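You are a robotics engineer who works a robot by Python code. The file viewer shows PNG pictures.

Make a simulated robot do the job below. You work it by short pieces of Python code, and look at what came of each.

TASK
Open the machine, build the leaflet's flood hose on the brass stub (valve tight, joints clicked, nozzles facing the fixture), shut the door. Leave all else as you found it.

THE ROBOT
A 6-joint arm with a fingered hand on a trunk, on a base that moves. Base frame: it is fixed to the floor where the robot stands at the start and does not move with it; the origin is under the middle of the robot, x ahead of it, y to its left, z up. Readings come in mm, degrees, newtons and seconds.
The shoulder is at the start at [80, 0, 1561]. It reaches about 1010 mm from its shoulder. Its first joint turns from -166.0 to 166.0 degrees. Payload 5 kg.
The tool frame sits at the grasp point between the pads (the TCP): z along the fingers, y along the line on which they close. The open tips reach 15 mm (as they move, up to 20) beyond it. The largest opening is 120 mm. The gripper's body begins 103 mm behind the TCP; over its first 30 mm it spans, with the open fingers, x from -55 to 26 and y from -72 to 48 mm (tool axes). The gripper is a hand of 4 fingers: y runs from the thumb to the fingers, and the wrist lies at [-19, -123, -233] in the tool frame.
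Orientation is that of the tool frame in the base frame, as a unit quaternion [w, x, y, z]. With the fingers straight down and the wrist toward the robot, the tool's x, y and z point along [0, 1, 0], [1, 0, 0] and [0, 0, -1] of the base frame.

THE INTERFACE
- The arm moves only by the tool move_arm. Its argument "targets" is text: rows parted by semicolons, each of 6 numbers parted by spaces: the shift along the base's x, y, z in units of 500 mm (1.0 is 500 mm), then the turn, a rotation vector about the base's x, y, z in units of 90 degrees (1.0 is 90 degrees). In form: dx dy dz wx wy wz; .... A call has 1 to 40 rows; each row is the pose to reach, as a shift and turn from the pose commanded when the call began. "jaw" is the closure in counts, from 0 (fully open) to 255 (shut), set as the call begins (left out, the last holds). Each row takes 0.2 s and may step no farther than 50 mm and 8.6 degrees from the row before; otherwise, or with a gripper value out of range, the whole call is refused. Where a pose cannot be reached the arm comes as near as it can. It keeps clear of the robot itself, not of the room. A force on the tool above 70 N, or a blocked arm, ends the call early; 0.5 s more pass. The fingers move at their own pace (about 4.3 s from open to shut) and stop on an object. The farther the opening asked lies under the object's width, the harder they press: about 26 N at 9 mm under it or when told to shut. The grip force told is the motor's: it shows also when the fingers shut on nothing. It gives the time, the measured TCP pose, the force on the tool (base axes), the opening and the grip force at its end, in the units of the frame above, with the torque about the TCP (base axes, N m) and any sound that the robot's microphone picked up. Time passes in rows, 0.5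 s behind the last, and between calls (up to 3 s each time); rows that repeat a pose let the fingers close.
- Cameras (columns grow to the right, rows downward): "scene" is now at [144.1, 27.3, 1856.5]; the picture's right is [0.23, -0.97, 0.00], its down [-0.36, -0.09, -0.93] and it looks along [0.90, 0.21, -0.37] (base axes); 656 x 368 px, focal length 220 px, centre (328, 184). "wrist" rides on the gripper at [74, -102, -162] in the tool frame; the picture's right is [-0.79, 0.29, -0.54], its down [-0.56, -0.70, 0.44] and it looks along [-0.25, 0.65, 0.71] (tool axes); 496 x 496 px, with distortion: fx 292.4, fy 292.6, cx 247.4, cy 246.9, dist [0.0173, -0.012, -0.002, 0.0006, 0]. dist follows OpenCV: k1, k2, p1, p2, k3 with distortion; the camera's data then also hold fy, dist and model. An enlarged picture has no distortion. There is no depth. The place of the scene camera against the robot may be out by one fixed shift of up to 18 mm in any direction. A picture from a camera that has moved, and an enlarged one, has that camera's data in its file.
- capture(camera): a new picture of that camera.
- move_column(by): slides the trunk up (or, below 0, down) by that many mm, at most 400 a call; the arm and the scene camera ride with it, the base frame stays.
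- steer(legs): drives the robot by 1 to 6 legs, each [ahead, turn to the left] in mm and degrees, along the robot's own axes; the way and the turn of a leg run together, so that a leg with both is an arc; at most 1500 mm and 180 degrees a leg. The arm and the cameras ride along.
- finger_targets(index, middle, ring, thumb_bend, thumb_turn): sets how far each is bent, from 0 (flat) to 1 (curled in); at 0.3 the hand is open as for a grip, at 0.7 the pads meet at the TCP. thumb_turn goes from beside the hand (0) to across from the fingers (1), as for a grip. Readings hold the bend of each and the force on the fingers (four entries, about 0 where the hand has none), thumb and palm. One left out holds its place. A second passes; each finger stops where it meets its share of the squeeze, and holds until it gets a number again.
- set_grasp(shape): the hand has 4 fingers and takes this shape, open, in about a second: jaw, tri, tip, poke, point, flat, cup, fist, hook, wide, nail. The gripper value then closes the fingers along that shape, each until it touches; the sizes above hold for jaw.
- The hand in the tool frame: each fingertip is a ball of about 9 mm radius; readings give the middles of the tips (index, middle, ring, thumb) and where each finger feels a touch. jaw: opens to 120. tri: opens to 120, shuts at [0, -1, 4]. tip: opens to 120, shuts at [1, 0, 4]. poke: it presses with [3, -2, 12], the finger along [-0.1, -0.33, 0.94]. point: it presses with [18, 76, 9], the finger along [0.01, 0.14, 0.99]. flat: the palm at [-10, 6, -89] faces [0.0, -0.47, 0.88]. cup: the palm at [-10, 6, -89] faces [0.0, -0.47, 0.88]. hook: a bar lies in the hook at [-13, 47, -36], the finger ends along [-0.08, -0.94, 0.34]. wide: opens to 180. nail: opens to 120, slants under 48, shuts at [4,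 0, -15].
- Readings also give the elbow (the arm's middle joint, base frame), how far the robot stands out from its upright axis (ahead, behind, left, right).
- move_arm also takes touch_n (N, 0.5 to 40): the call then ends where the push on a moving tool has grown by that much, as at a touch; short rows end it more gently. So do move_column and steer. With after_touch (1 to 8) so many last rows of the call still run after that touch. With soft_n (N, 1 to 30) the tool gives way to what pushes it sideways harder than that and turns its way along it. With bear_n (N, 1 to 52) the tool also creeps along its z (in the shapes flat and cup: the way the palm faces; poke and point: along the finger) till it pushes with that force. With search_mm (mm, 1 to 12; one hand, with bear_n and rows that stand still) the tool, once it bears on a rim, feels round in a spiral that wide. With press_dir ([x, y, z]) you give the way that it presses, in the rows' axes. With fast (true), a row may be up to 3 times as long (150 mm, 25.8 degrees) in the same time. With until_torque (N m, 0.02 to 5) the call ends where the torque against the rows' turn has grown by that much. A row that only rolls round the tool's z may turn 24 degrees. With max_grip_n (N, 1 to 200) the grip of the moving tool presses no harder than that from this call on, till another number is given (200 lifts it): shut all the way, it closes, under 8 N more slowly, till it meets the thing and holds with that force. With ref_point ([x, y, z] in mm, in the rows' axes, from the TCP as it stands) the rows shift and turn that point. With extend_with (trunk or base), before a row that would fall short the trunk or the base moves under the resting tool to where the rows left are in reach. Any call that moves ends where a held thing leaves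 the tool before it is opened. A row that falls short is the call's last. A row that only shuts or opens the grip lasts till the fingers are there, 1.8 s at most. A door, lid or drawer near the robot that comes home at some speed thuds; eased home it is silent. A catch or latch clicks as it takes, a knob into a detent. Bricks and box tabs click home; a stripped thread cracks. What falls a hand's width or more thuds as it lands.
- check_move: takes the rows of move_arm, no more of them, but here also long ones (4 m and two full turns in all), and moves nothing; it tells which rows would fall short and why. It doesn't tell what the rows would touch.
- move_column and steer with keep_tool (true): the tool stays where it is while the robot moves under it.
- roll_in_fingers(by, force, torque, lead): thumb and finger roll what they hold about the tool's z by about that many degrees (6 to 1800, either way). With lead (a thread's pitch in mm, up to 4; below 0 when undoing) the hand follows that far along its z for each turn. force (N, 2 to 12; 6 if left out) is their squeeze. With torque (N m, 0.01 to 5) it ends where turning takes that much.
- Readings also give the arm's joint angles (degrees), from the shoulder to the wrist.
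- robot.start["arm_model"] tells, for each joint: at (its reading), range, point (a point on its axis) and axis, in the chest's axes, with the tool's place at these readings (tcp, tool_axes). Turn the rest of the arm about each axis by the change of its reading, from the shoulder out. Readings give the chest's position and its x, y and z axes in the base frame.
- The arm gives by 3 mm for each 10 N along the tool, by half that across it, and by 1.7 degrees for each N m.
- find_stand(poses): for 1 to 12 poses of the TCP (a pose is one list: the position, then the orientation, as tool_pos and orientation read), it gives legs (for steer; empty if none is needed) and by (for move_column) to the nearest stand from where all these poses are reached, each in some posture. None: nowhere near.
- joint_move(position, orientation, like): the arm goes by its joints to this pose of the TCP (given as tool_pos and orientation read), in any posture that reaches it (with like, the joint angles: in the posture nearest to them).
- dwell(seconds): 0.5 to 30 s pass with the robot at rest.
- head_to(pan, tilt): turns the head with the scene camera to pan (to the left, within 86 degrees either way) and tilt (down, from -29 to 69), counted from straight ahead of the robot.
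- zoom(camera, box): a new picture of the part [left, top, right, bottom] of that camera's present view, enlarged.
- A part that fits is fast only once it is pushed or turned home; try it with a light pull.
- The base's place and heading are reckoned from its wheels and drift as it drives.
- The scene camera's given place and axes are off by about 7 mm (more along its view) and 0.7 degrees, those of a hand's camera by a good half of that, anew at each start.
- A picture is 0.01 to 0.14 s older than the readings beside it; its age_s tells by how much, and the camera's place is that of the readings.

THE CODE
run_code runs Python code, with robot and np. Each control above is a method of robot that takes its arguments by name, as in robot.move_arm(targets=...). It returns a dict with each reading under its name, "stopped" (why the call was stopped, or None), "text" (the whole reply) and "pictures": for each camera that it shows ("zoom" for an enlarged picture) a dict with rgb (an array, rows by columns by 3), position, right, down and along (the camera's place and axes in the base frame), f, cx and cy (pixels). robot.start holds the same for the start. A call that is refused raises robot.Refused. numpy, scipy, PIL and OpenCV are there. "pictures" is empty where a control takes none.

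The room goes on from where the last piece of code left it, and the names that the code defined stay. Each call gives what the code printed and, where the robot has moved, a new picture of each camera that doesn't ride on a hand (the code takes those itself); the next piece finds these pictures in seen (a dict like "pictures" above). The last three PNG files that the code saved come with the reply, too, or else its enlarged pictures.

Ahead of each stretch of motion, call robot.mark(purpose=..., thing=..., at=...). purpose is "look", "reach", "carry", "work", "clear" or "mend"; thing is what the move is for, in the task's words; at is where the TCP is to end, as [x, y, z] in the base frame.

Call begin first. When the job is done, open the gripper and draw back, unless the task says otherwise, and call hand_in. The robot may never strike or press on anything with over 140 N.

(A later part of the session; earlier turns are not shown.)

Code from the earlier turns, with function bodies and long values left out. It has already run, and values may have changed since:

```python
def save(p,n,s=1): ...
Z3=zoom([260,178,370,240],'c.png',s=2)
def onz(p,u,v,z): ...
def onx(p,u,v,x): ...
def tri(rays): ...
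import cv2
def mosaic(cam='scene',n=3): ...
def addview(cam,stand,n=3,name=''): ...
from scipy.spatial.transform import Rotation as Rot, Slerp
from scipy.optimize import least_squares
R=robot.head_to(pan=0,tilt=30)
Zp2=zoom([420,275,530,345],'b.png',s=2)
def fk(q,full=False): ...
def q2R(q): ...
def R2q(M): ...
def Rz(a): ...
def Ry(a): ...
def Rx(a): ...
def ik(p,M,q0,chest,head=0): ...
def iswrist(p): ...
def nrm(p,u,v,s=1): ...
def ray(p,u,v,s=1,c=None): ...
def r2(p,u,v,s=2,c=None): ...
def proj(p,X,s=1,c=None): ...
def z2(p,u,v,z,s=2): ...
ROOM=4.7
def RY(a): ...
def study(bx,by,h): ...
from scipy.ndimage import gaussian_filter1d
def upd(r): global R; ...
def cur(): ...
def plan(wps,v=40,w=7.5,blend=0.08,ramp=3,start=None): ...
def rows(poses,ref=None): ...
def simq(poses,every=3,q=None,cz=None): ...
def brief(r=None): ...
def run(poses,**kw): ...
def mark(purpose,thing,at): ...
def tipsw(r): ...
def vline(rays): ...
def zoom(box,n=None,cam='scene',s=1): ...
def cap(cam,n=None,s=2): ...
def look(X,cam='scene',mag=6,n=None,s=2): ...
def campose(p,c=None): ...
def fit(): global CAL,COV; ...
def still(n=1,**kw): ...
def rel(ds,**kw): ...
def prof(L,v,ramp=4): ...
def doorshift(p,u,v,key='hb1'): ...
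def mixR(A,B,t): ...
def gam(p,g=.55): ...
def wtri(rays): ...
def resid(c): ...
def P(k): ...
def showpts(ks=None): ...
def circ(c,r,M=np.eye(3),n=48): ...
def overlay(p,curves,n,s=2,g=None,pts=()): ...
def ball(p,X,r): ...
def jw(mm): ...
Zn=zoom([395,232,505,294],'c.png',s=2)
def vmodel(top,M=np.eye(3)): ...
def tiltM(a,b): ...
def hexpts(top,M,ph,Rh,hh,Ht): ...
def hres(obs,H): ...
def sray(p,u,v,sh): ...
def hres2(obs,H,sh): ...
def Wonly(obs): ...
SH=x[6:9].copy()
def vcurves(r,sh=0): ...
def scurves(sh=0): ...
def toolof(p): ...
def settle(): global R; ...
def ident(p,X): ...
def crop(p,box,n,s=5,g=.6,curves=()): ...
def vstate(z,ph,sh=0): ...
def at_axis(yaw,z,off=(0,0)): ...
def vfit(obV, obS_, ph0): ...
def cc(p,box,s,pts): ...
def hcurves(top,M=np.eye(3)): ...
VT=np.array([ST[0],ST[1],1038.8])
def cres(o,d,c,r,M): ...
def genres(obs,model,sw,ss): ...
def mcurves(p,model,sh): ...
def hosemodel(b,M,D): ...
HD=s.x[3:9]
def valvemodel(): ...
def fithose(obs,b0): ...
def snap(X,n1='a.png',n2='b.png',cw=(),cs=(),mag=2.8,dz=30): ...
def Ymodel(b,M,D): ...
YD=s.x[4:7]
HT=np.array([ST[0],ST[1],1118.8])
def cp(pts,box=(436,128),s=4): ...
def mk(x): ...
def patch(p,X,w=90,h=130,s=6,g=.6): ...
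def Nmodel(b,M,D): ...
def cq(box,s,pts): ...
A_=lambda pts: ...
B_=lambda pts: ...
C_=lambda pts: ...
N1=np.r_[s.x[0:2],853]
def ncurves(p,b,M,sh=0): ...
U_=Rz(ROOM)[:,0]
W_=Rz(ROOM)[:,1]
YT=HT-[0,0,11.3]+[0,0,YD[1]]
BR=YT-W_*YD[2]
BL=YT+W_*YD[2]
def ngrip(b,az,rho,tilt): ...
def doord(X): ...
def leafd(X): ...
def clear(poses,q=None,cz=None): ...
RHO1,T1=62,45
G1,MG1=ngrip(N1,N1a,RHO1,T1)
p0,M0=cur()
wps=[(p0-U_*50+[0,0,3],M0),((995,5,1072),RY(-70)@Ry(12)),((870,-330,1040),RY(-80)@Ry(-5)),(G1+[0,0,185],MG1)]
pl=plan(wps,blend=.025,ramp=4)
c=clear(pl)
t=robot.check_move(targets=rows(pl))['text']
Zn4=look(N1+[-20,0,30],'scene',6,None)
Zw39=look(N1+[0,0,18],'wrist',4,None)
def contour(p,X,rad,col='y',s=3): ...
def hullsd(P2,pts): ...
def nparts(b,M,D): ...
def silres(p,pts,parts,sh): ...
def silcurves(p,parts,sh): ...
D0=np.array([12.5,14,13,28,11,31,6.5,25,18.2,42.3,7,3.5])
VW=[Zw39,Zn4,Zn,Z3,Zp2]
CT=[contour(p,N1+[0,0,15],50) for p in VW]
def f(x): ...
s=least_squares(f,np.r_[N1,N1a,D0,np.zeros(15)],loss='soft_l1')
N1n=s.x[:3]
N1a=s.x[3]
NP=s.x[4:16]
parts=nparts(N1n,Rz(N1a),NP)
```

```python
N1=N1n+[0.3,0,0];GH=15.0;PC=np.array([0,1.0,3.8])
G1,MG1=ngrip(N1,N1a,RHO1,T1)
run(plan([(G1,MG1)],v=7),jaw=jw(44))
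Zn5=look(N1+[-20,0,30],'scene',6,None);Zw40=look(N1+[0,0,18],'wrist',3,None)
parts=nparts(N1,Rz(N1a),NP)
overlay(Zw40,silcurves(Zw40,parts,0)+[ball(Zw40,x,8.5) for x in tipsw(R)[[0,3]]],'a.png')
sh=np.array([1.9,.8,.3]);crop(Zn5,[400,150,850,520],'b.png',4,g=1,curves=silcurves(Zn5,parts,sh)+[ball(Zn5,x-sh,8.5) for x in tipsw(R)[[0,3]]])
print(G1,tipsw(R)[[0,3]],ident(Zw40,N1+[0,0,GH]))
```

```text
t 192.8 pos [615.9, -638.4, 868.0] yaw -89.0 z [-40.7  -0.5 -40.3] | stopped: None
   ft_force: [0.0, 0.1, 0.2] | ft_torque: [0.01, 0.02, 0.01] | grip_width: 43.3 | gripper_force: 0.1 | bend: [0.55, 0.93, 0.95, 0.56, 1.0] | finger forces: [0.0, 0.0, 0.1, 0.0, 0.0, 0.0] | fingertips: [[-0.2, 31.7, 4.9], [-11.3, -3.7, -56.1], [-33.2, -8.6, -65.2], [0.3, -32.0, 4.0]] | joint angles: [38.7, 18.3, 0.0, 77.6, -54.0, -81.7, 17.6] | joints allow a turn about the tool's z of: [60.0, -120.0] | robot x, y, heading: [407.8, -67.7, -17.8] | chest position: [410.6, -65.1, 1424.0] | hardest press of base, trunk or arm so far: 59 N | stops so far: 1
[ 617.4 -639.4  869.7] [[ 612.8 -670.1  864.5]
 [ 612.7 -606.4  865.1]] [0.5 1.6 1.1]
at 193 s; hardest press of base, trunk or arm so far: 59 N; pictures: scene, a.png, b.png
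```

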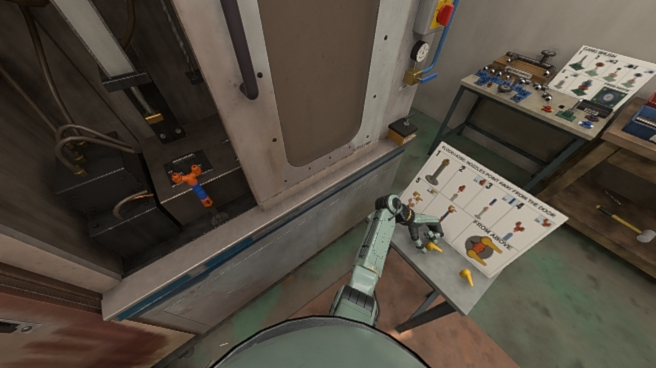

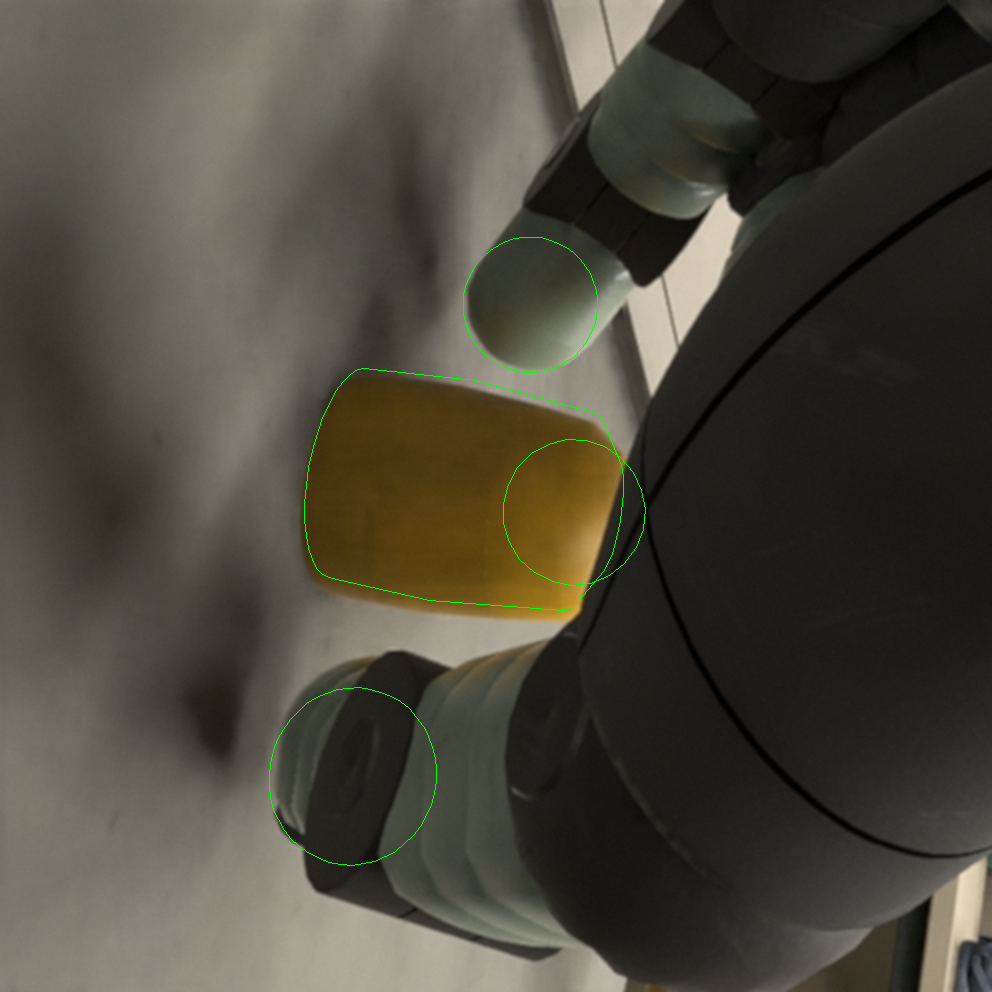

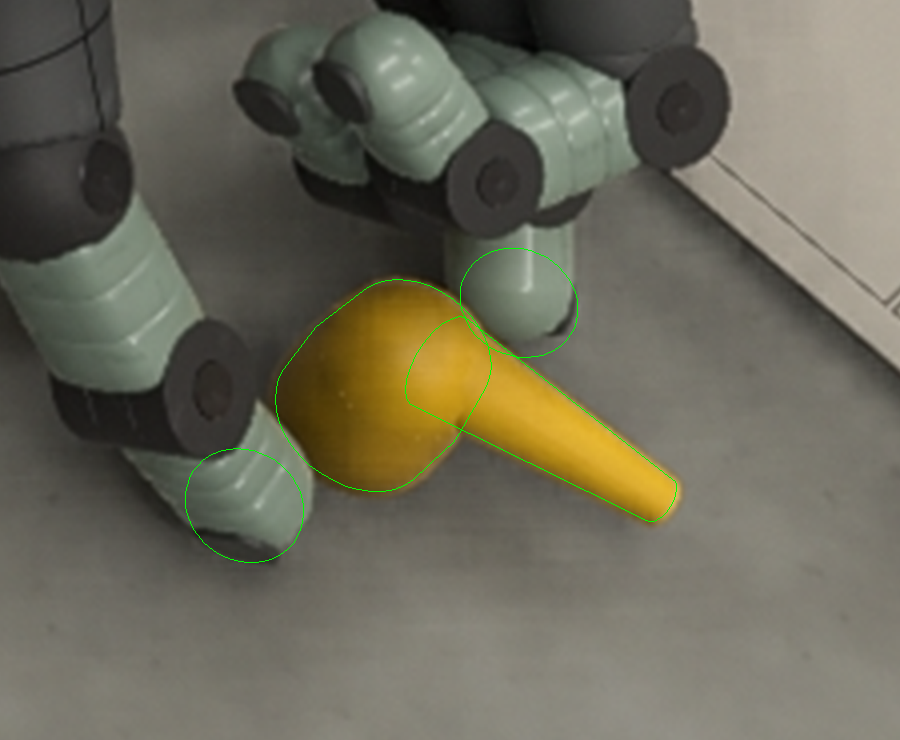

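```python
rel([(0.5,0,0.5)]*8,jaw=255,max_grip_n=6)
Zn6=look(N1+[-20,0,30],'scene',6,None);Zw41=look(N1+[0,0,18],'wrist',3,None)
def nfit(views,b0,M0_,shs,free=(1,1,1,1,1,1),pri=(3,3,3,5,5,8)):
    CT=[contour(p,b0+M0_[:,2]*12-sh,50) for p,sh in zip(views,shs)]
    def mk(x): return b0+x[:3],Rot.from_rotvec(np.radians(x[3:6])).as_matrix()@M0_
    def f(x,keep=None):
        parts=nparts(*mk(x),NP)
        r=np.concatenate([silres(p,c,parts,sh)/(.35 if iswrist(p) else .6) for p,c,sh in zip(views,CT,shs)])
        return np.r_[r if keep is None else r[keep],x/np.array(pri)]
    s=least_squares(f,np.zeros(6),loss='cauchy');keep=np.abs(f(s.x)[:-6])<1.5
    s=least_squares(f,s.x,loss='soft_l1',args=(keep,))
    return (*mk(s.x),s.x,np.sqrt(np.diag(np.linalg.inv(s.jac.T@s.jac))),keep.mean())
def camshift(p,b,M):
    c=contour(p,b+[0,0,12],50);parts=nparts(b,M,NP)
    return least_squares(lambda x:np.r_[silres(p,c,parts,x)/.5,x/1.],np.zeros(3),loss='cauchy').x
shw=camshift(Zw40,N1,Rz(N1a));shs=camshift(Zn5,N1,Rz(N1a));print(shw,shs)
b,M,x,sd,k=nfit([Zw41,Zn6],N1,Rz(N1a),[shw,shs]);print(x,sd,k)
parts=nparts(b,M,NP)
overlay(Zw41,silcurves(Zw41,parts,shw),'a.png');crop(Zn6,[400,150,850,520],'b.png',4,g=1,curves=silcurves(Zn6,parts,shs))
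NB_T=ident(Zw41,b-shw);NM_T=toolof(Zw41)[1].T@M;print(NB_T)
```

```text
t 195.5 pos [618.3, -639.6, 867.8] yaw -89.0 z [-40.7  -0.5 -40.3] | stopped: None
   ft_force: [-0.9, 0.0, 0.9] | mean force: [-0.06, 0.32, 0.27] | ft_torque: [0.01, 0.02, 0.0] | grip_width: 22.0 | gripper_force: 6.6 | bend: [0.62, 1.0, 1.0, 0.63, 1.0] | finger forces: [5.1, 0.0, 0.1, 0.0, 4.9, 0.0] | fingertips: [[0.6, 19.8, 5.2], [-11.3, -2.0, -68.4], [-33.8, -4.7, -78.9], [0.6, -19.9, 3.3]] | touch: [[0.5, 12.1, 5.7], -, -, [0.9, -11.7, 6.2]] | joint angles: [38.6, 18.5, 0.0, 77.4, -54.0, -81.8, 17.7] | joints allow a turn about the tool's z of: [60.0, -120.0] | robot x, y, heading: [407.8, -67.7, -17.8] | chest position: [410.7, -65.2, 1424.0] | hardest press of base, trunk or arm so far: 59 N | stops so far: 1
[2.4 0.1 1.1] [2.  0.5 0.1]
[ 0.1 -1.6 -1.2 -1.2  0.  -0.3] [0.2 0.2 0.1 0.8 0.8 0.7] 0.7214285714285714
[ 9.5  2.3 15.7]
at 196 s; hardest press of base, trunk or arm so far: 59 N; pictures: scene, a.png, b.png
```

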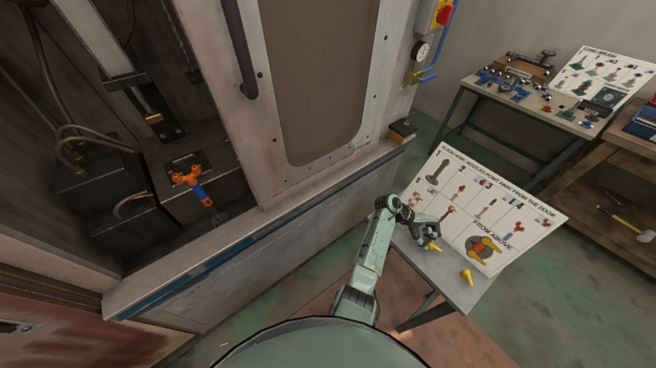

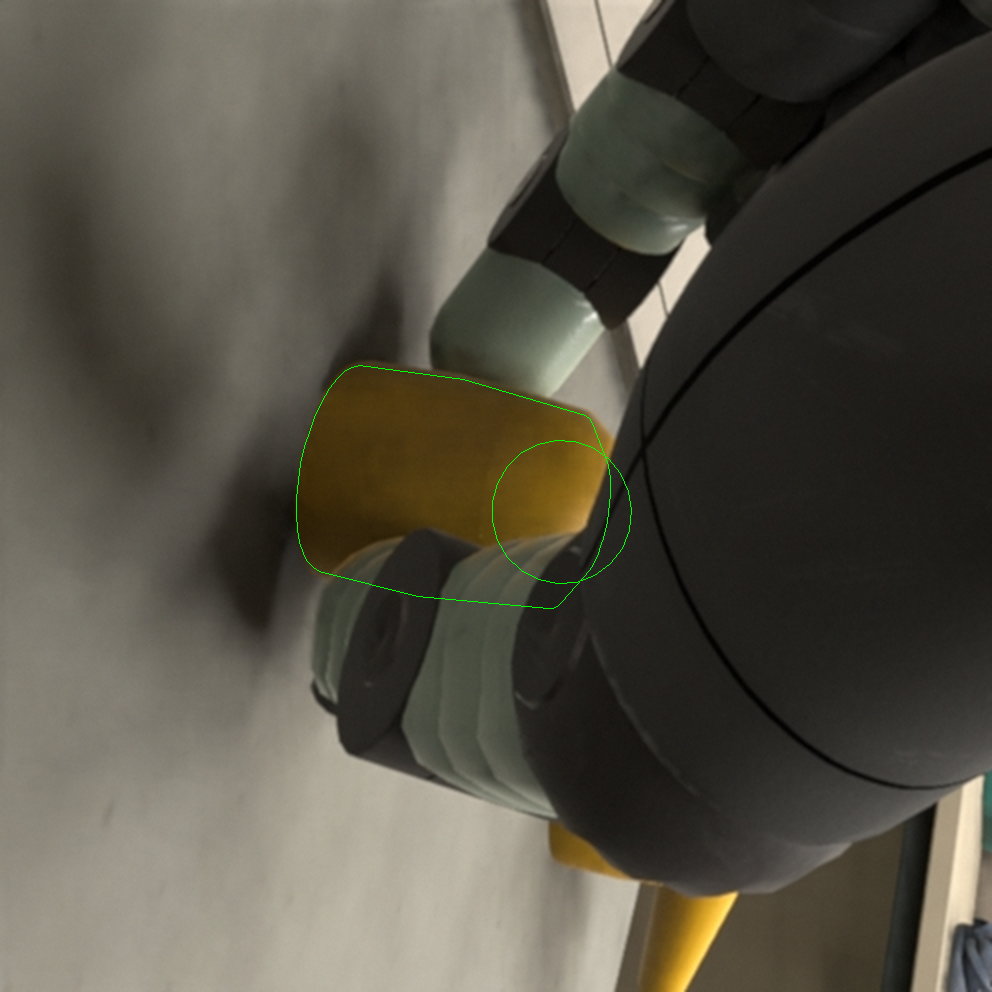

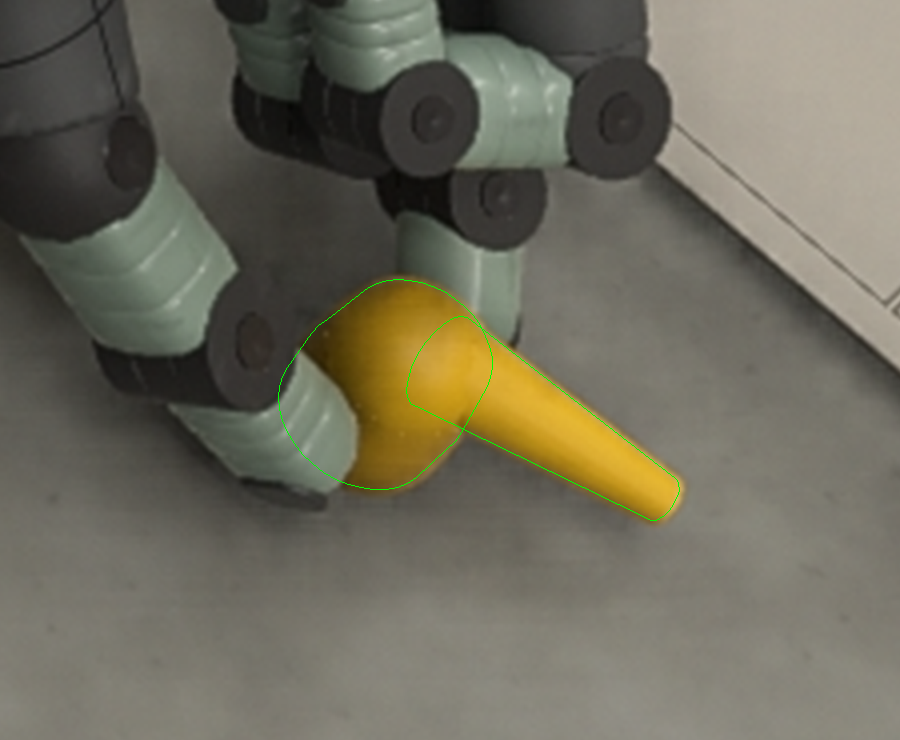

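```python
def inhand(p,prior,M,sig=1.0):
    o,Mt=toolof(p);c=contour(p,o+Mt@prior+M[:,2]*12,50)
    f=lambda x:np.r_[silres(p,c,nparts(o+Mt@x,M,NP),0)/.5,(x-prior)/sig*3]
    return least_squares(f,prior,loss='cauchy').x
NM_T=MG1.T@Rz(N1a)
NB_T=inhand(Zw41,np.array([9.4,1.8,13.05]),toolof(Zw41)[1]@NM_T);print(NB_T)
def npose(b,az=ROOM,A=np.eye(3)):
    M=A@Rz(az)@NM_T.T;return np.array(b,float)-M@NB_T,M
p0,M0=cur()
wps=[(p0+[0,5,70],M0),npose((800,-400,1010),285),npose((975,-90,1100),345),npose(BR-U_*80+W_*8+[0,0,18],360),npose(BR+[0,0,14])]
pl=plan(wps,blend=.025,ramp=4);print(len(pl),clear(pl));simq(pl,3)
print(robot.check_move(targets=rows(pl))['text'])
print([(p+M@NB_T).round() for p,M in pl[-6:]])
```

```text
[ 9.5  1.9 15.7]
29 {'q': array([-19.5,  33.5,   0. , 114.4,  18.1, -94.1, -70.5]), 'err': 0.0, 'j6': 101, 'door': 39, 'leaf': 26}
0 [ 618.3 -638.8  877.7] [ 38.6  18.7   0.   78.6 -53.8 -82.7  16.5] 0.0 elb [ 579. -229. 1051.] wr [ 768. -514. 1056.]
3 [ 638.3 -608.2  947.2] [ 35.2  14.1   0.   97.1 -51.4 -87.4   2.6] 0.0 elb [ 569. -199. 1039.] wr [ 768. -463. 1126.]
6 [ 691.4 -537.9  974.2] [ 26.7   3.3   0.  116.  -44.2 -83.5 -11.7] 0.0 elb [ 531. -133. 1020.] wr [ 756. -354. 1153.]
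9 [ 744.5 -467.6 1000.6] [ 18.7  -4.4   0.  129.4 -34.6 -80.1 -24.8] 0.0 elb [ 493.  -94. 1016.] wr [ 734. -273. 1179.]
12 [ 798.3 -394.2 1027.6] [ 11.6  -8.6   0.  138.8 -22.8 -78.7 -38. ] 0.0 elb [ 467.  -79. 1016.] wr [ 715. -218. 1206.]
15 [ 855.3 -294.6 1057.3] [ -1.   -8.7   0.  145.1 -16.3 -82.7 -45.4] 0.0 elb [ 464.  -83. 1016.] wr [ 716. -159. 1236.]
18 [ 911.6 -193.9 1086.9] [-12.4  -3.4   0.  146.7  -9.4 -88.3 -52.2] 0.0 elb [ 501.  -91. 1016.] wr [ 734. -113. 1265.]
21 [ 969.8  -95.6 1119.4] [-20.1   6.4   0.  143.2   0.2 -94.  -59.1] 0.0 elb [ 571.  -87. 1024.] wr [ 776.  -78. 1298.]
24 [1049.   -35.3 1183.8] [ -21.8   23.5    0.   132.7   10.2 -101.   -63.9] 0.0 elb [ 684.  -76. 1067.] wr [ 856.  -64. 1362.]
27 [1134.3  -24.6 1195.6] [-19.5  32.6   0.  116.4  17.4 -95.1 -69.7] 0.0 elb [ 739.  -82. 1103.] wr [ 946.  -76. 1374.]
28 [1144.2  -24.8 1195.2] [-19.2  33.5   0.  114.4  18.1 -94.1 -70.5] 0.0 elb [ 743.  -83. 1106.] wr [ 957.  -78. 1374.]
would fall short: row 18, 19, 20 (row 18: joint 3 at its end (1 is at the shoulder); short by 30.0 mm and 5.0 degrees; another posture of the arm reaches the last pose; with extend_with the robot looks for a place from which the rows are in reach)
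fingertips at the last pose, as now bent (base frame): [[1154.0, -7.0, 1192.0], [1104.0, -10.0, 1253.0], [1112.0, -17.0, 1275.0], [1137.0, -44.0, 1194.0]]
[array([1026.,  -54., 1144.]), array([1054.,  -36., 1166.]), array([1090.,  -25., 1178.]), array([1119.,  -24., 1179.]), array([1139.,  -25., 1178.]), array([1149.,  -25., 1177.])]
at 196 s; hardest press of base, trunk or arm so far: 59 N; pictures: scene
```

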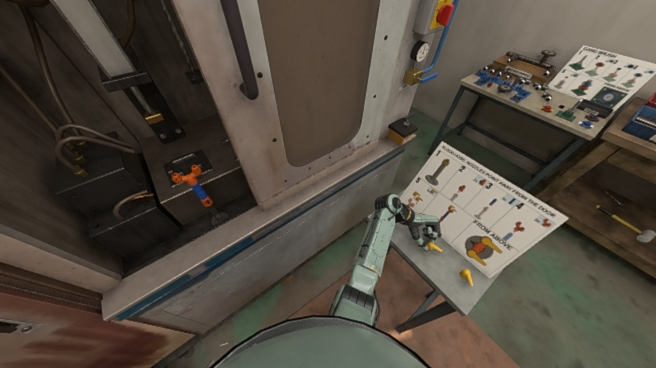

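```python
NB_T=np.array([9.9,1.3,14.7])
wps=[(p0+[0,5,65],M0),npose((830,-400,975),280),npose((990,-90,1055),338),npose(BR-U_*70+W_*8+[0,0,18],358),npose(BR+[0,0,14])]
pl=plan(wps,blend=.025,ramp=4);c=clear(pl);print(len(pl),c)
t=robot.check_move(targets=rows(pl))['text'];print(t)
print([(p+M@NB_T).round() for p,M in pl[-7:]])
tips=[p+M@NB_T+M@NM_T@[42,0,16] for p,M in pl];print('spout-door',min(doord(x) for x in tips),'spout-Y',min(np.linalg.norm(x-BR) for x in tips))
if t.startswith('every') and c['door']>28 and min(doord(x) for x in tips)>25:
    mark('carry','first nozzle',npose(BR-[0,0,11.3])[0])
    run(pl)
    Zw42=look(YT+[0,0,-10],'wrist',2,None);Zs28=look(YT,'scene',6,None)
    YM={**Ymodel(HT-[0,0,11.3],Rz(ROOM-180),YD),**hosemodel(HT-[0,0,HD[5]],np.eye(3),HD)}
    p,M=toolof(Zw42);parts=nparts(p+M@NB_T,M@NM_T,NP)
    overlay(Zw42,mcurves(Zw42,YM,0)+silcurves(Zw42,parts,0),'a.png',g=.7);overlay(Zs28,mcurves(Zs28,YM,SH)+silcurves(Zs28,parts,SH),'b.png',g=.7)
```

```text
29 {'q': array([-19.5,  33.5,   0. , 114.1,  18.1, -93.9, -70.6]), 'err': 0.0, 'j6': 99, 'door': 38, 'leaf': 26}
every row is in reach
fingertips at the last pose, as now bent (base frame): [[1155.0, -7.0, 1192.0], [1106.0, -10.0, 1252.0], [1113.0, -17.0, 1274.0], [1138.0, -43.0, 1194.0]]
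[array([1020.,  -68., 1097.]), array([1040.,  -52., 1126.]), array([1061.,  -37., 1155.]), array([1091.,  -26., 1176.]), array([1120.,  -24., 1179.]), array([1139.,  -25., 1178.]), array([1149.,  -25., 1177.])]
spout-door 27.641506074309778 spout-Y 32.5502337269346
t 201.7 pos [1146.3, -23.8, 1196.4] yaw 66.5 z [ 37.1 -16.1 -40.6] | stopped: None
   ft_force: [0.6, 0.6, -0.7] | ft_torque: [-0.02, 0.04, -0.06] | grip_width: 22.0 | gripper_force: 5.9 | bend: [0.62, 1.0, 1.0, 0.63, 1.0] | finger forces: [4.9, 0.0, 0.0, 0.0, 5.0, 0.0] | fingertips: [[0.6, 19.8, 5.2], [-11.3, -2.0, -68.4], [-33.8, -4.7, -78.9], [0.6, -19.9, 3.3]] | touch: [[0.9, 13.3, 5.6], -, -, [-0.2, -11.5, 6.0]] | joint angles: [-19.6, 33.6, 0.0, 114.5, 17.8, -94.4, -70.1] | joints allow a turn about the tool's z of: [180.0, -30.0] | robot x, y, heading: [407.8, -67.7, -17.8] | chest position: [411.0, -64.8, 1424.0] | hardest press of base, trunk or arm so far: 59 N | stops so far: 1
at 202 s; hardest press of base, trunk or arm so far: 59 N; pictures: scene, a.png, b.png
```

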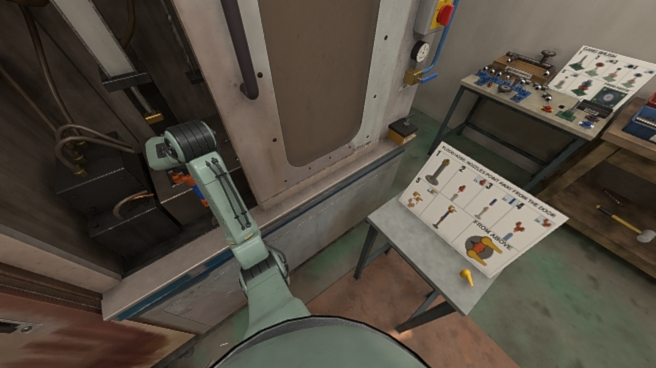

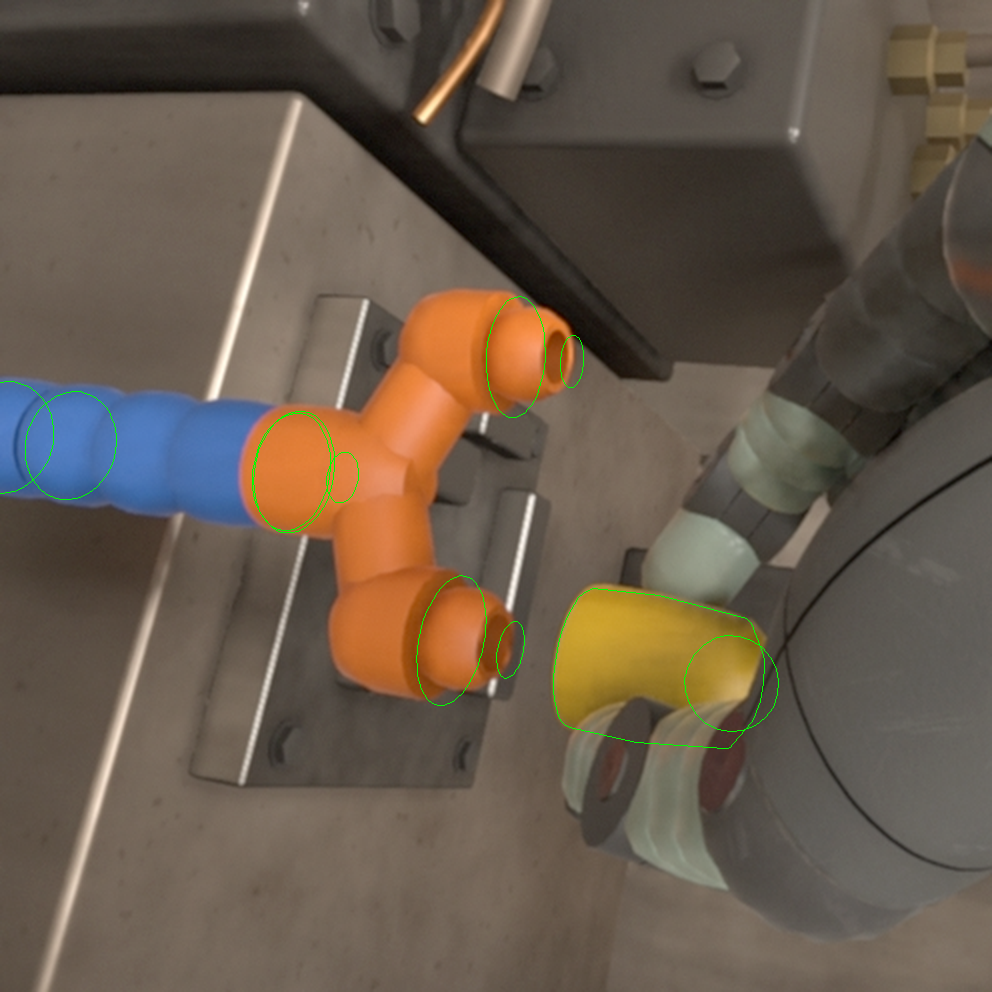

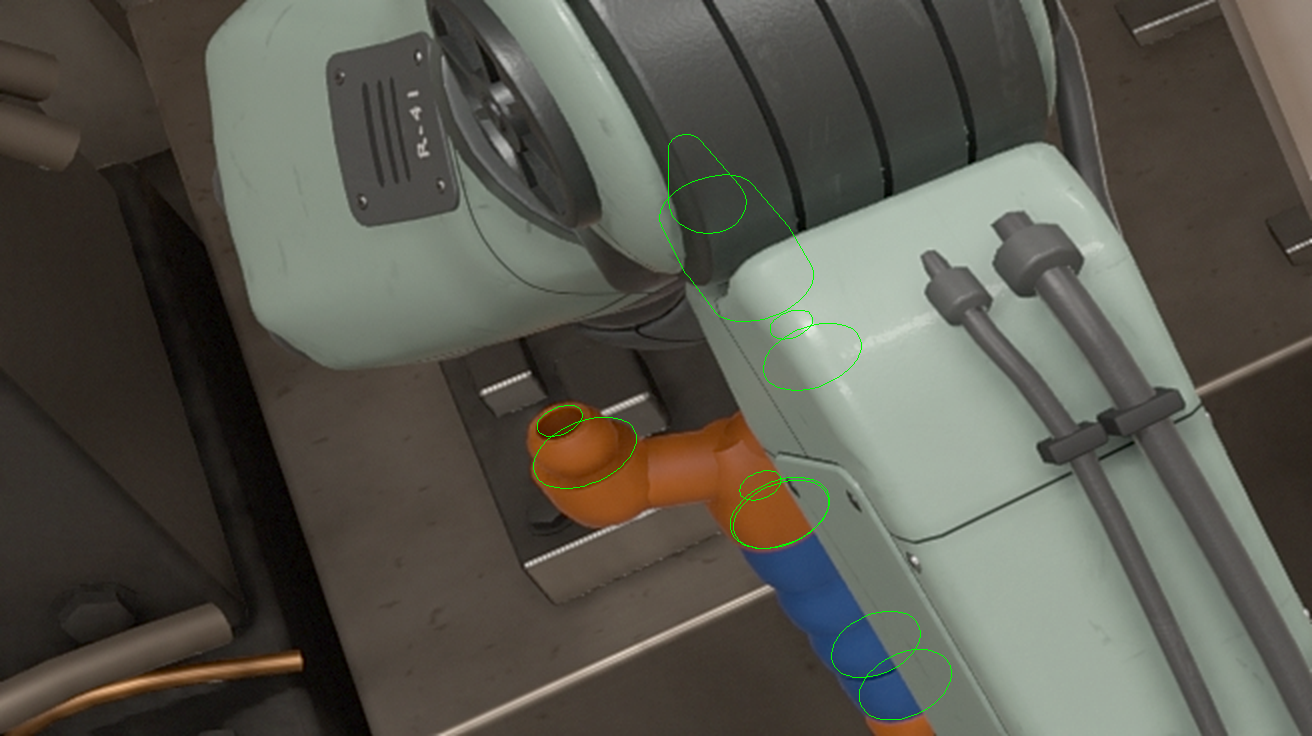

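```python
Zw43=look(BR+[0,0,6],'wrist',6,'a.png');Zw44=look(YT+[0,0,-28],'wrist',4.2,'b.png');W5=cap('wrist','c.png')
print(toolof(Zw43)[0],R['tool_pos'])
```

```text
[1144.2  -24.  1195.9] [1146.3, -23.8, 1196.4]
at 202 s; hardest press of base, trunk or arm so far: 59 N; pictures: a.png, b.png, c.png
```

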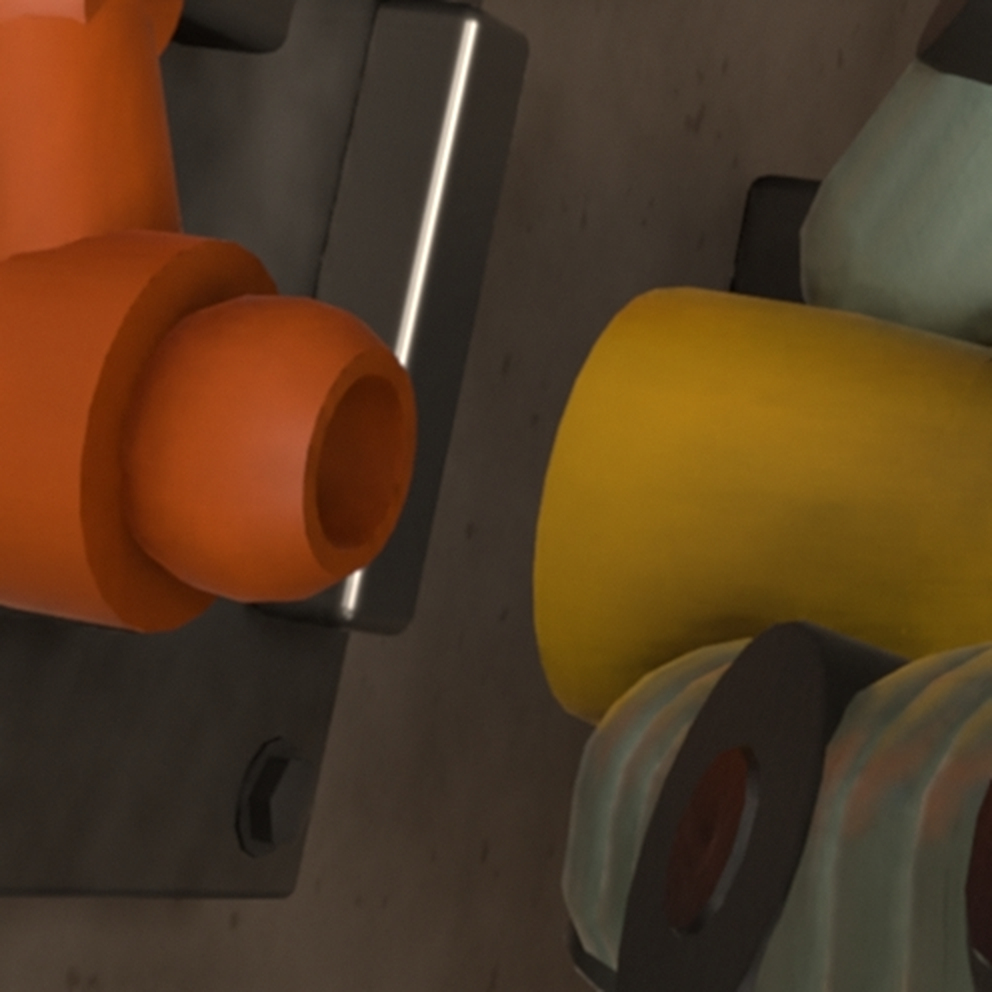

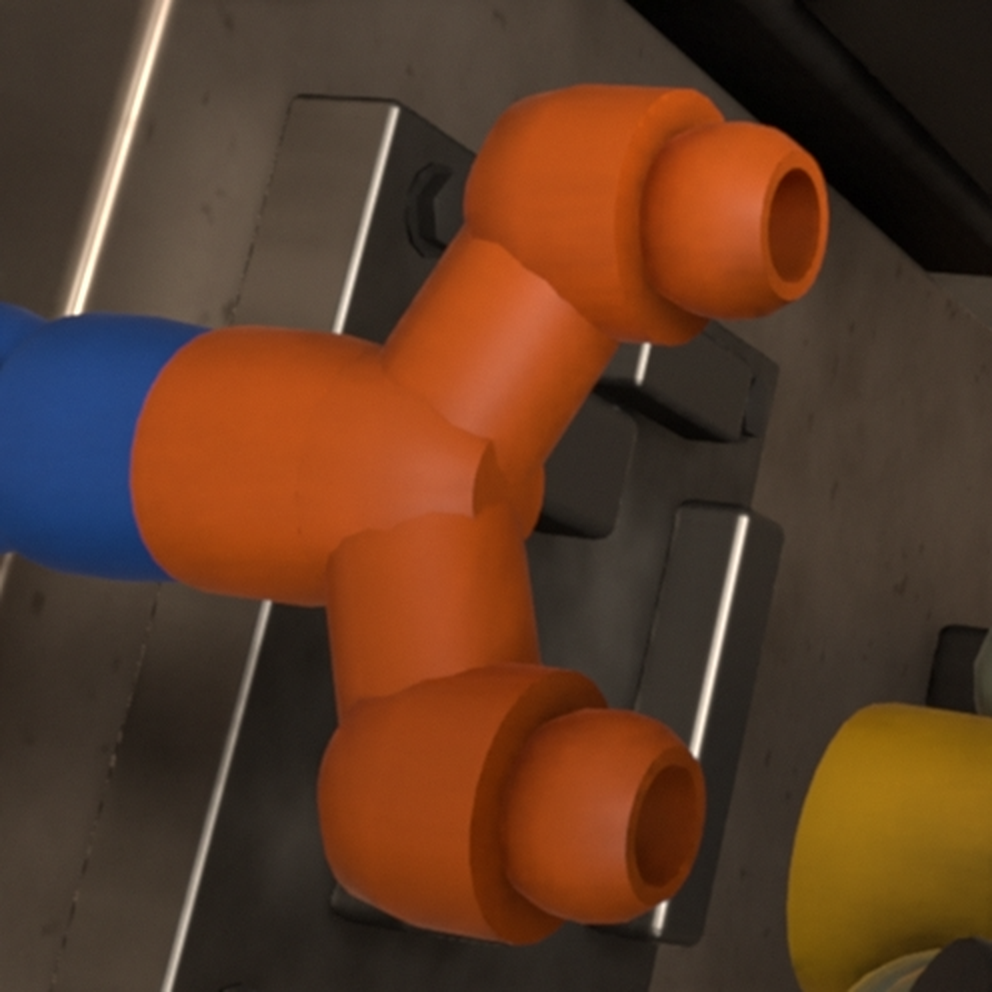

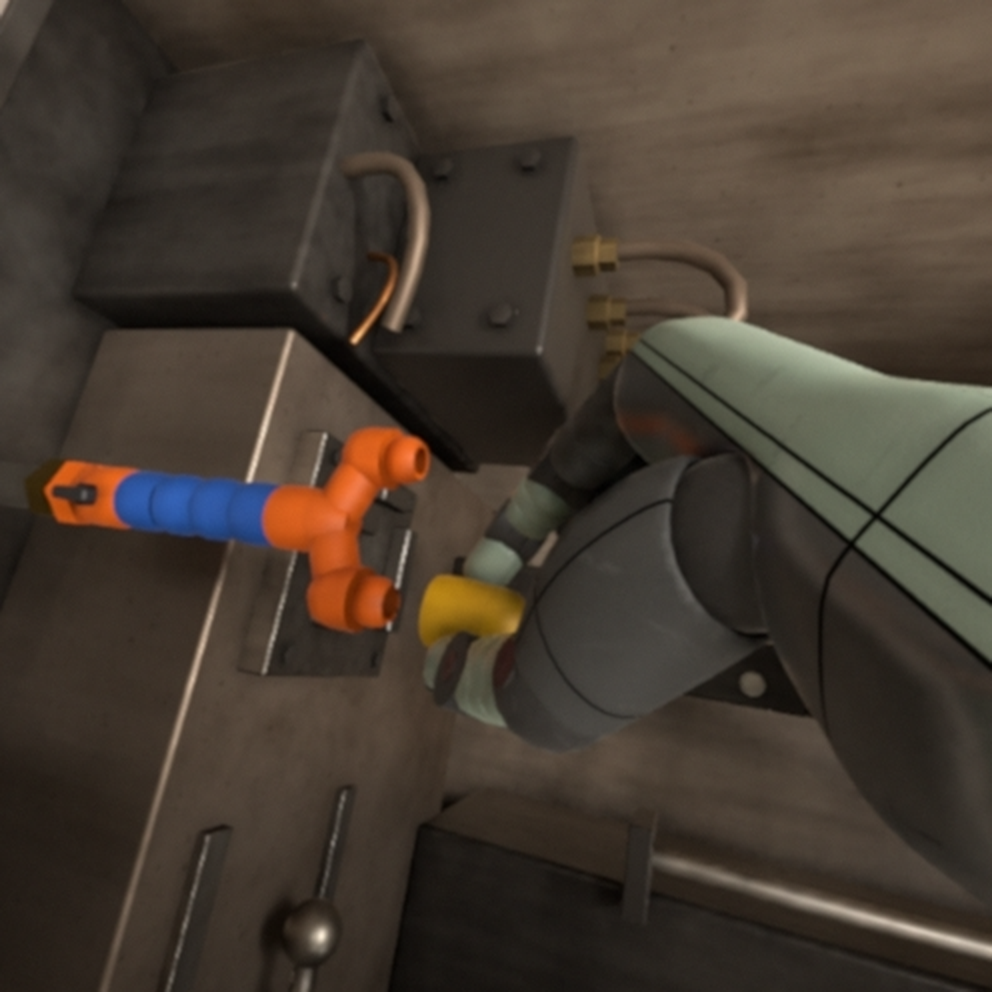

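```python
from scipy.ndimage import map_coordinates
def edge(p,u,v,n,w=4):
    # sub-pixel edge along n; u,v in 2x picture coordinates
    im=p['rgb'].astype(float);n=np.array(n,float);n/=np.linalg.norm(n);t=np.arange(-w,w+.01,.25);c=np.array([(u+.5)/2-.5,(v+.5)/2-.5]);tn=np.array([-n[1],n[0]])
    pr=np.mean([[map_coordinates(im[...,k],[(c+a*tn)[1]+t*n[1],(c+a*tn)[0]+t*n[0]],order=1) for k in range(3)] for a in (-1,0,1)],0)
    g=np.linalg.norm(gaussian_filter1d(pr,2.5,axis=1,order=1),axis=0);g=np.maximum(g-.5*g.max(),0)
    e=c+n*(g@t)/g.sum();return tuple((e+.5)*2-.5)
def arc(p,c,r,M,a0,a1,n=14,w=4):
    out=[];cc_=proj(p,c,2)[0]
    for a in np.radians(np.linspace(a0,a1,n)):
        e=M@[np.cos(a),np.sin(a),0];t=M@[-np.sin(a),np.cos(a),0];q=proj(p,[c+r*e,c+r*e+.05*t],2);d=q[1]-q[0]
        out.append(edge(p,*q[0],(-d[1],d[0]),w))
    return out
RM=Rz(ROOM)
obs=[(Zw44,'yof',[(667,825)]),(Zw44,'yon',[(794,225)]),(Zw44,'yb',[(131,480),(147,395),(150,553)]),(Zw42,'hg',[(14,435)]),(W5,'hb',[(115,495)])]
s=least_squares(lambda x:genres(obs,YM,x,0),np.zeros(3));shY=s.x;print('camera shift from Y scale',shY,s.cost)
for it in range(2):
    o2=[(Zw44,'ytf',arc(Zw44,BR-shY,5.1,RM,0,340,14,2.5)),(Zw44,'ytn',arc(Zw44,BL-shY,5.1,RM,0,340,14,2.5)),(Zw44,'ysf',arc(Zw44,BR-[0,0,12]-shY,11.9,RM,110,250,10,3)),(Zw44,'yb',arc(Zw44,YM['yb'][0]-shY,12.6,RM,100,265,16,4))]
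    def mk(x):
        m=Ymodel(YM['yb'][0],Rz(ROOM-180),[x[3],YD[1],YD[2]]);m['ysf']=(m['ysf'][0]+[0,0,x[4]],x[5],RM);m['yb']=(m['yb'][0]+[0,0,x[6]],x[3],RM);return {**YM,**m}
    s=least_squares(lambda x:genres(o2+obs[3:],mk(x),x[:3],0),np.r_[shY,12.5,0,11.9,0]);shY=s.x[:3];rs=s.x[3];print(s.x.round(2).tolist(),s.cost)
p,M=toolof(Zw43);nb=p+M@NB_T;nM=M@NM_T
pts=arc(Zw43,nb,12.4,nM,100,268,22,6)
for rr in (12.3,12.5,12.7,12.9,rs):
    s=least_squares(lambda x:genres([(Zw43,'b',pts)],{'b':(x,rr,nM)},0,0),nb);print(round(rr,2),s.x,round(s.cost,2),ident(Zw43,s.x),'delta',RM.T@(BR-shY-s.x))
print('by grip',RM.T@(BR-shY-nb))
overlay(Zw43,[circ(s.x,rs,nM),circ(BR-shY,5.1)],'a.png');overlay(Zw44,mcurves(Zw44,mk(np.r_[shY,rs,0,11.9,0]),shY),'b.png')
```

```text
camera shift from Y scale [-0.1 -0.7  3.6] 1.8930091878821325
[-0.13, -0.74, 3.6, 12.71, 0.35, 12.23, 0.18] 6.652368089775971
[-0.13, -0.74, 3.6, 12.71, 0.36, 12.24, 0.18] 6.673951963317799
12.3 [1142.6  -24.8 1180.9] 0.23 [11.4 -1.3  9.9] delta [  6.6   0.2 -21.2]
12.5 [1145.7  -24.4 1179.6] 0.24 [10.5  0.3 12.7] delta [  3.5   0.  -19.8]
12.7 [1148.8  -24.  1178.2] 0.25 [ 9.5  1.9 15.5] delta [  0.4  -0.1 -18.5]
12.9 [1151.8  -23.6 1176.9] 0.25 [ 8.6  3.5 18.3] delta [ -2.7  -0.3 -17.2]
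12.71 [1149.   -23.9 1178.1] 0.25 [ 9.5  2.  15.7] delta [  0.2  -0.1 -18.4]
by grip [  1.4   0.  -18.8]
at 202 s; hardest press of base, trunk or arm so far: 59 N; pictures: a.png, b.png
```

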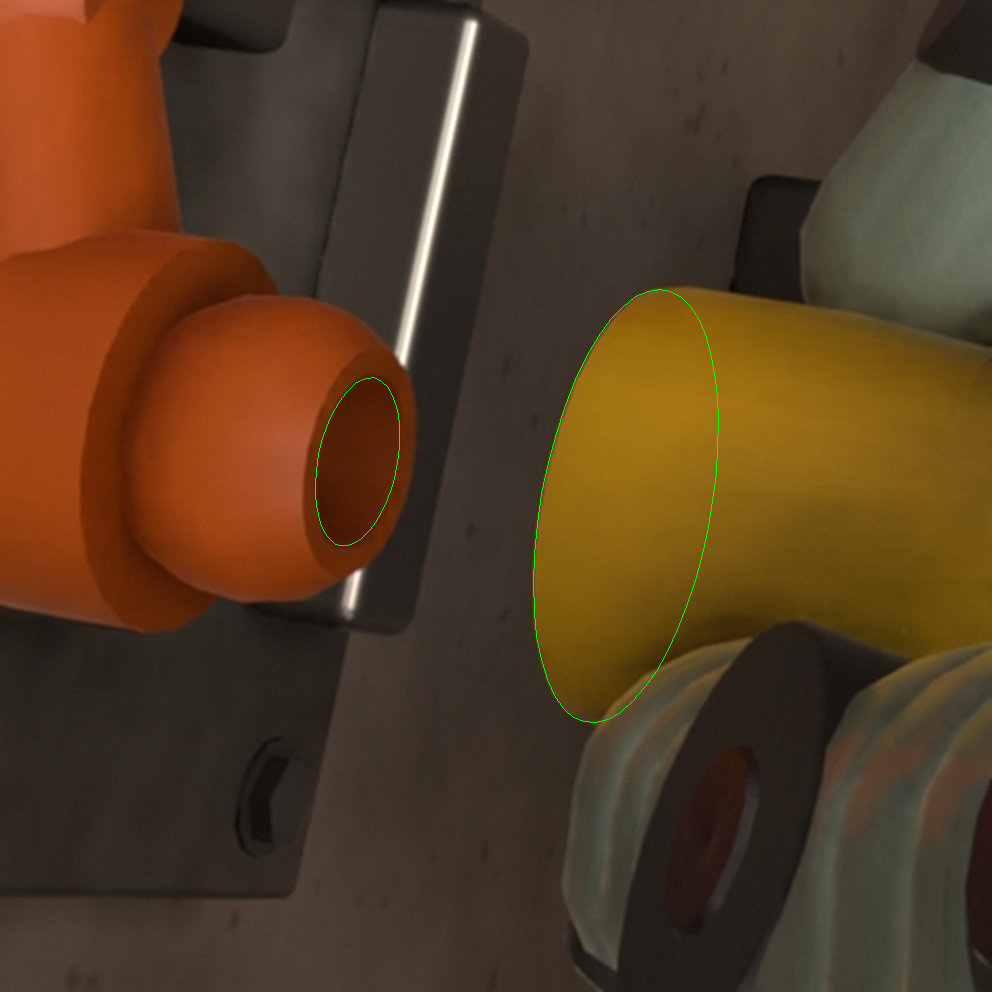

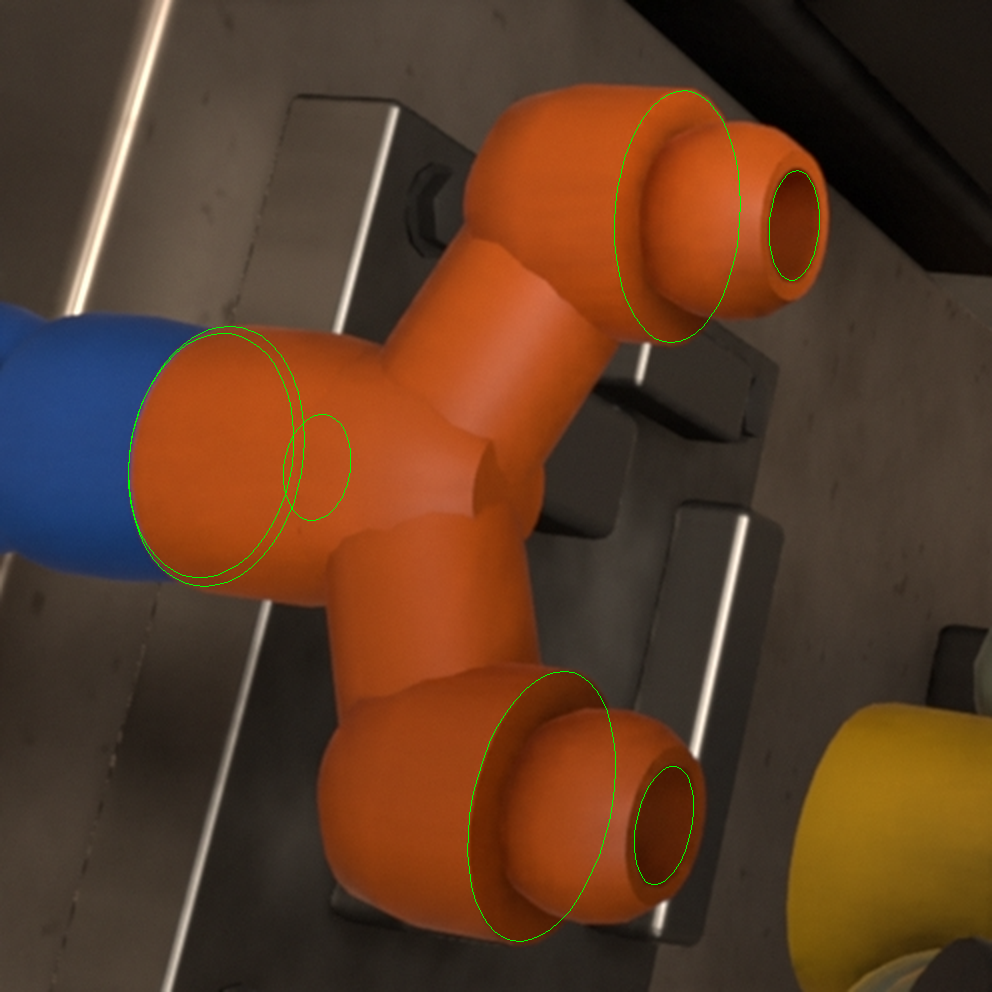

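```python
def uw(u,w,z): return RM@np.array([u,w,z],float)
rel([uw(.6*f,-.1*f,z) for f,z in ((.4,-3),(.8,-8),(1,-13),(1,-17),(1,-20),(1,-22.5),(1,-24))]+[uw(.6,-.1,-24)]*4)
def rel_nozzle(B,n=None,guess=None):
    global shY
    za=look(YT+[0,0,-18],'wrist',3.6,None);other=BL if B is BR else BR;k='ytn' if B is BR else 'ytf';sh=shY.copy()
    for w in (7,4,2.5):
        o2=[('ys'+k[2],arc(za,other-[0,0,11.65]-sh,12.24,RM,120,240,10,min(w,3))),('yb',arc(za,YM['yb'][0]+[0,0,.18]-sh,12.71,RM,100,265,16,w)),(k,arc(za,other-sh,5.1,RM,0,340,14,min(w,3)))]
        m={**YM,'yb':(YM['yb'][0]+[0,0,.18],12.71,RM),'ys'+k[2]:(other-[0,0,11.65],12.24,RM)}
        use=o2[1:2] if w>5 else o2
        s=least_squares(lambda x:np.r_[genres([(za,a,b) for a,b in use],m,x,0),(x-shY)/1.5],sh,loss='soft_l1');sh=s.x
    c1=s.cost;p,M=toolof(za);nb=nb0=p+M@NB_T;nM=M@NM_T
    for w in (5,3):
        pts=arc(za,nb,12.71,nM,105,255,18,w)
        s=least_squares(lambda x:np.r_[genres([(za,'b',pts)],{'b':(x,12.71,nM)},0,0),(x-nb0)/1.],nb,loss='soft_l1');nb=s.x
    print('ball-socket (u,w,z)',RM.T@(B-sh-nb),'sh',sh,'in tool',ident(za,nb),round(c1,1),round(s.cost,1))
    if n: overlay(za,[circ(nb,12.71,nM),circ(other-sh,5.1),circ(B-[0,0,11.65]-sh,12.24)],n,g=.8)
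    return za
NB_T=np.array([9.5,2.0,15.7])
Zw45=rel_nozzle(BR,'a.png')
```

```text
t 204.0 pos [1143.8, -23.7, 1172.1] yaw 66.9 z [ 37.3 -15.8 -40.5] | stopped: None
   ft_force: [0.3, -0.2, 0.2] | mean force: [0.25, 0.05, -0.19] | ft_torque: [-0.01, 0.03, 0.02] | grip_width: 22.0 | gripper_force: 6.0 | bend: [0.62, 1.0, 1.0, 0.63, 1.0] | finger forces: [4.9, 0.1, 0.0, 0.0, 4.9, 0.0] | fingertips: [[0.6, 19.8, 5.2], [-11.3, -2.0, -68.4], [-33.8, -4.7, -78.9], [0.6, -19.9, 3.3]] | touch: [[1.5, 13.5, 6.3], -, -, [0.7, -11.2, 6.3]] | joint angles: [-19.5, 30.8, 0.0, 114.1, 18.2, -91.3, -71.4] | joints allow a turn about the tool's z of: [180.0, -40.0] | robot x, y, heading: [407.8, -67.7, -17.8] | chest position: [410.8, -65.0, 1424.0] | hardest press of base, trunk or arm so far: 59 N | stops so far: 1
ball-socket (u,w,z) [ 1.  -0.4  5.3] sh [-0.  -0.8  4.4] in tool [ 9.5  2.  15.8] 3.2 0.2
at 204 s; hardest press of base, trunk or arm so far: 59 N; pictures: scene, a.png
```

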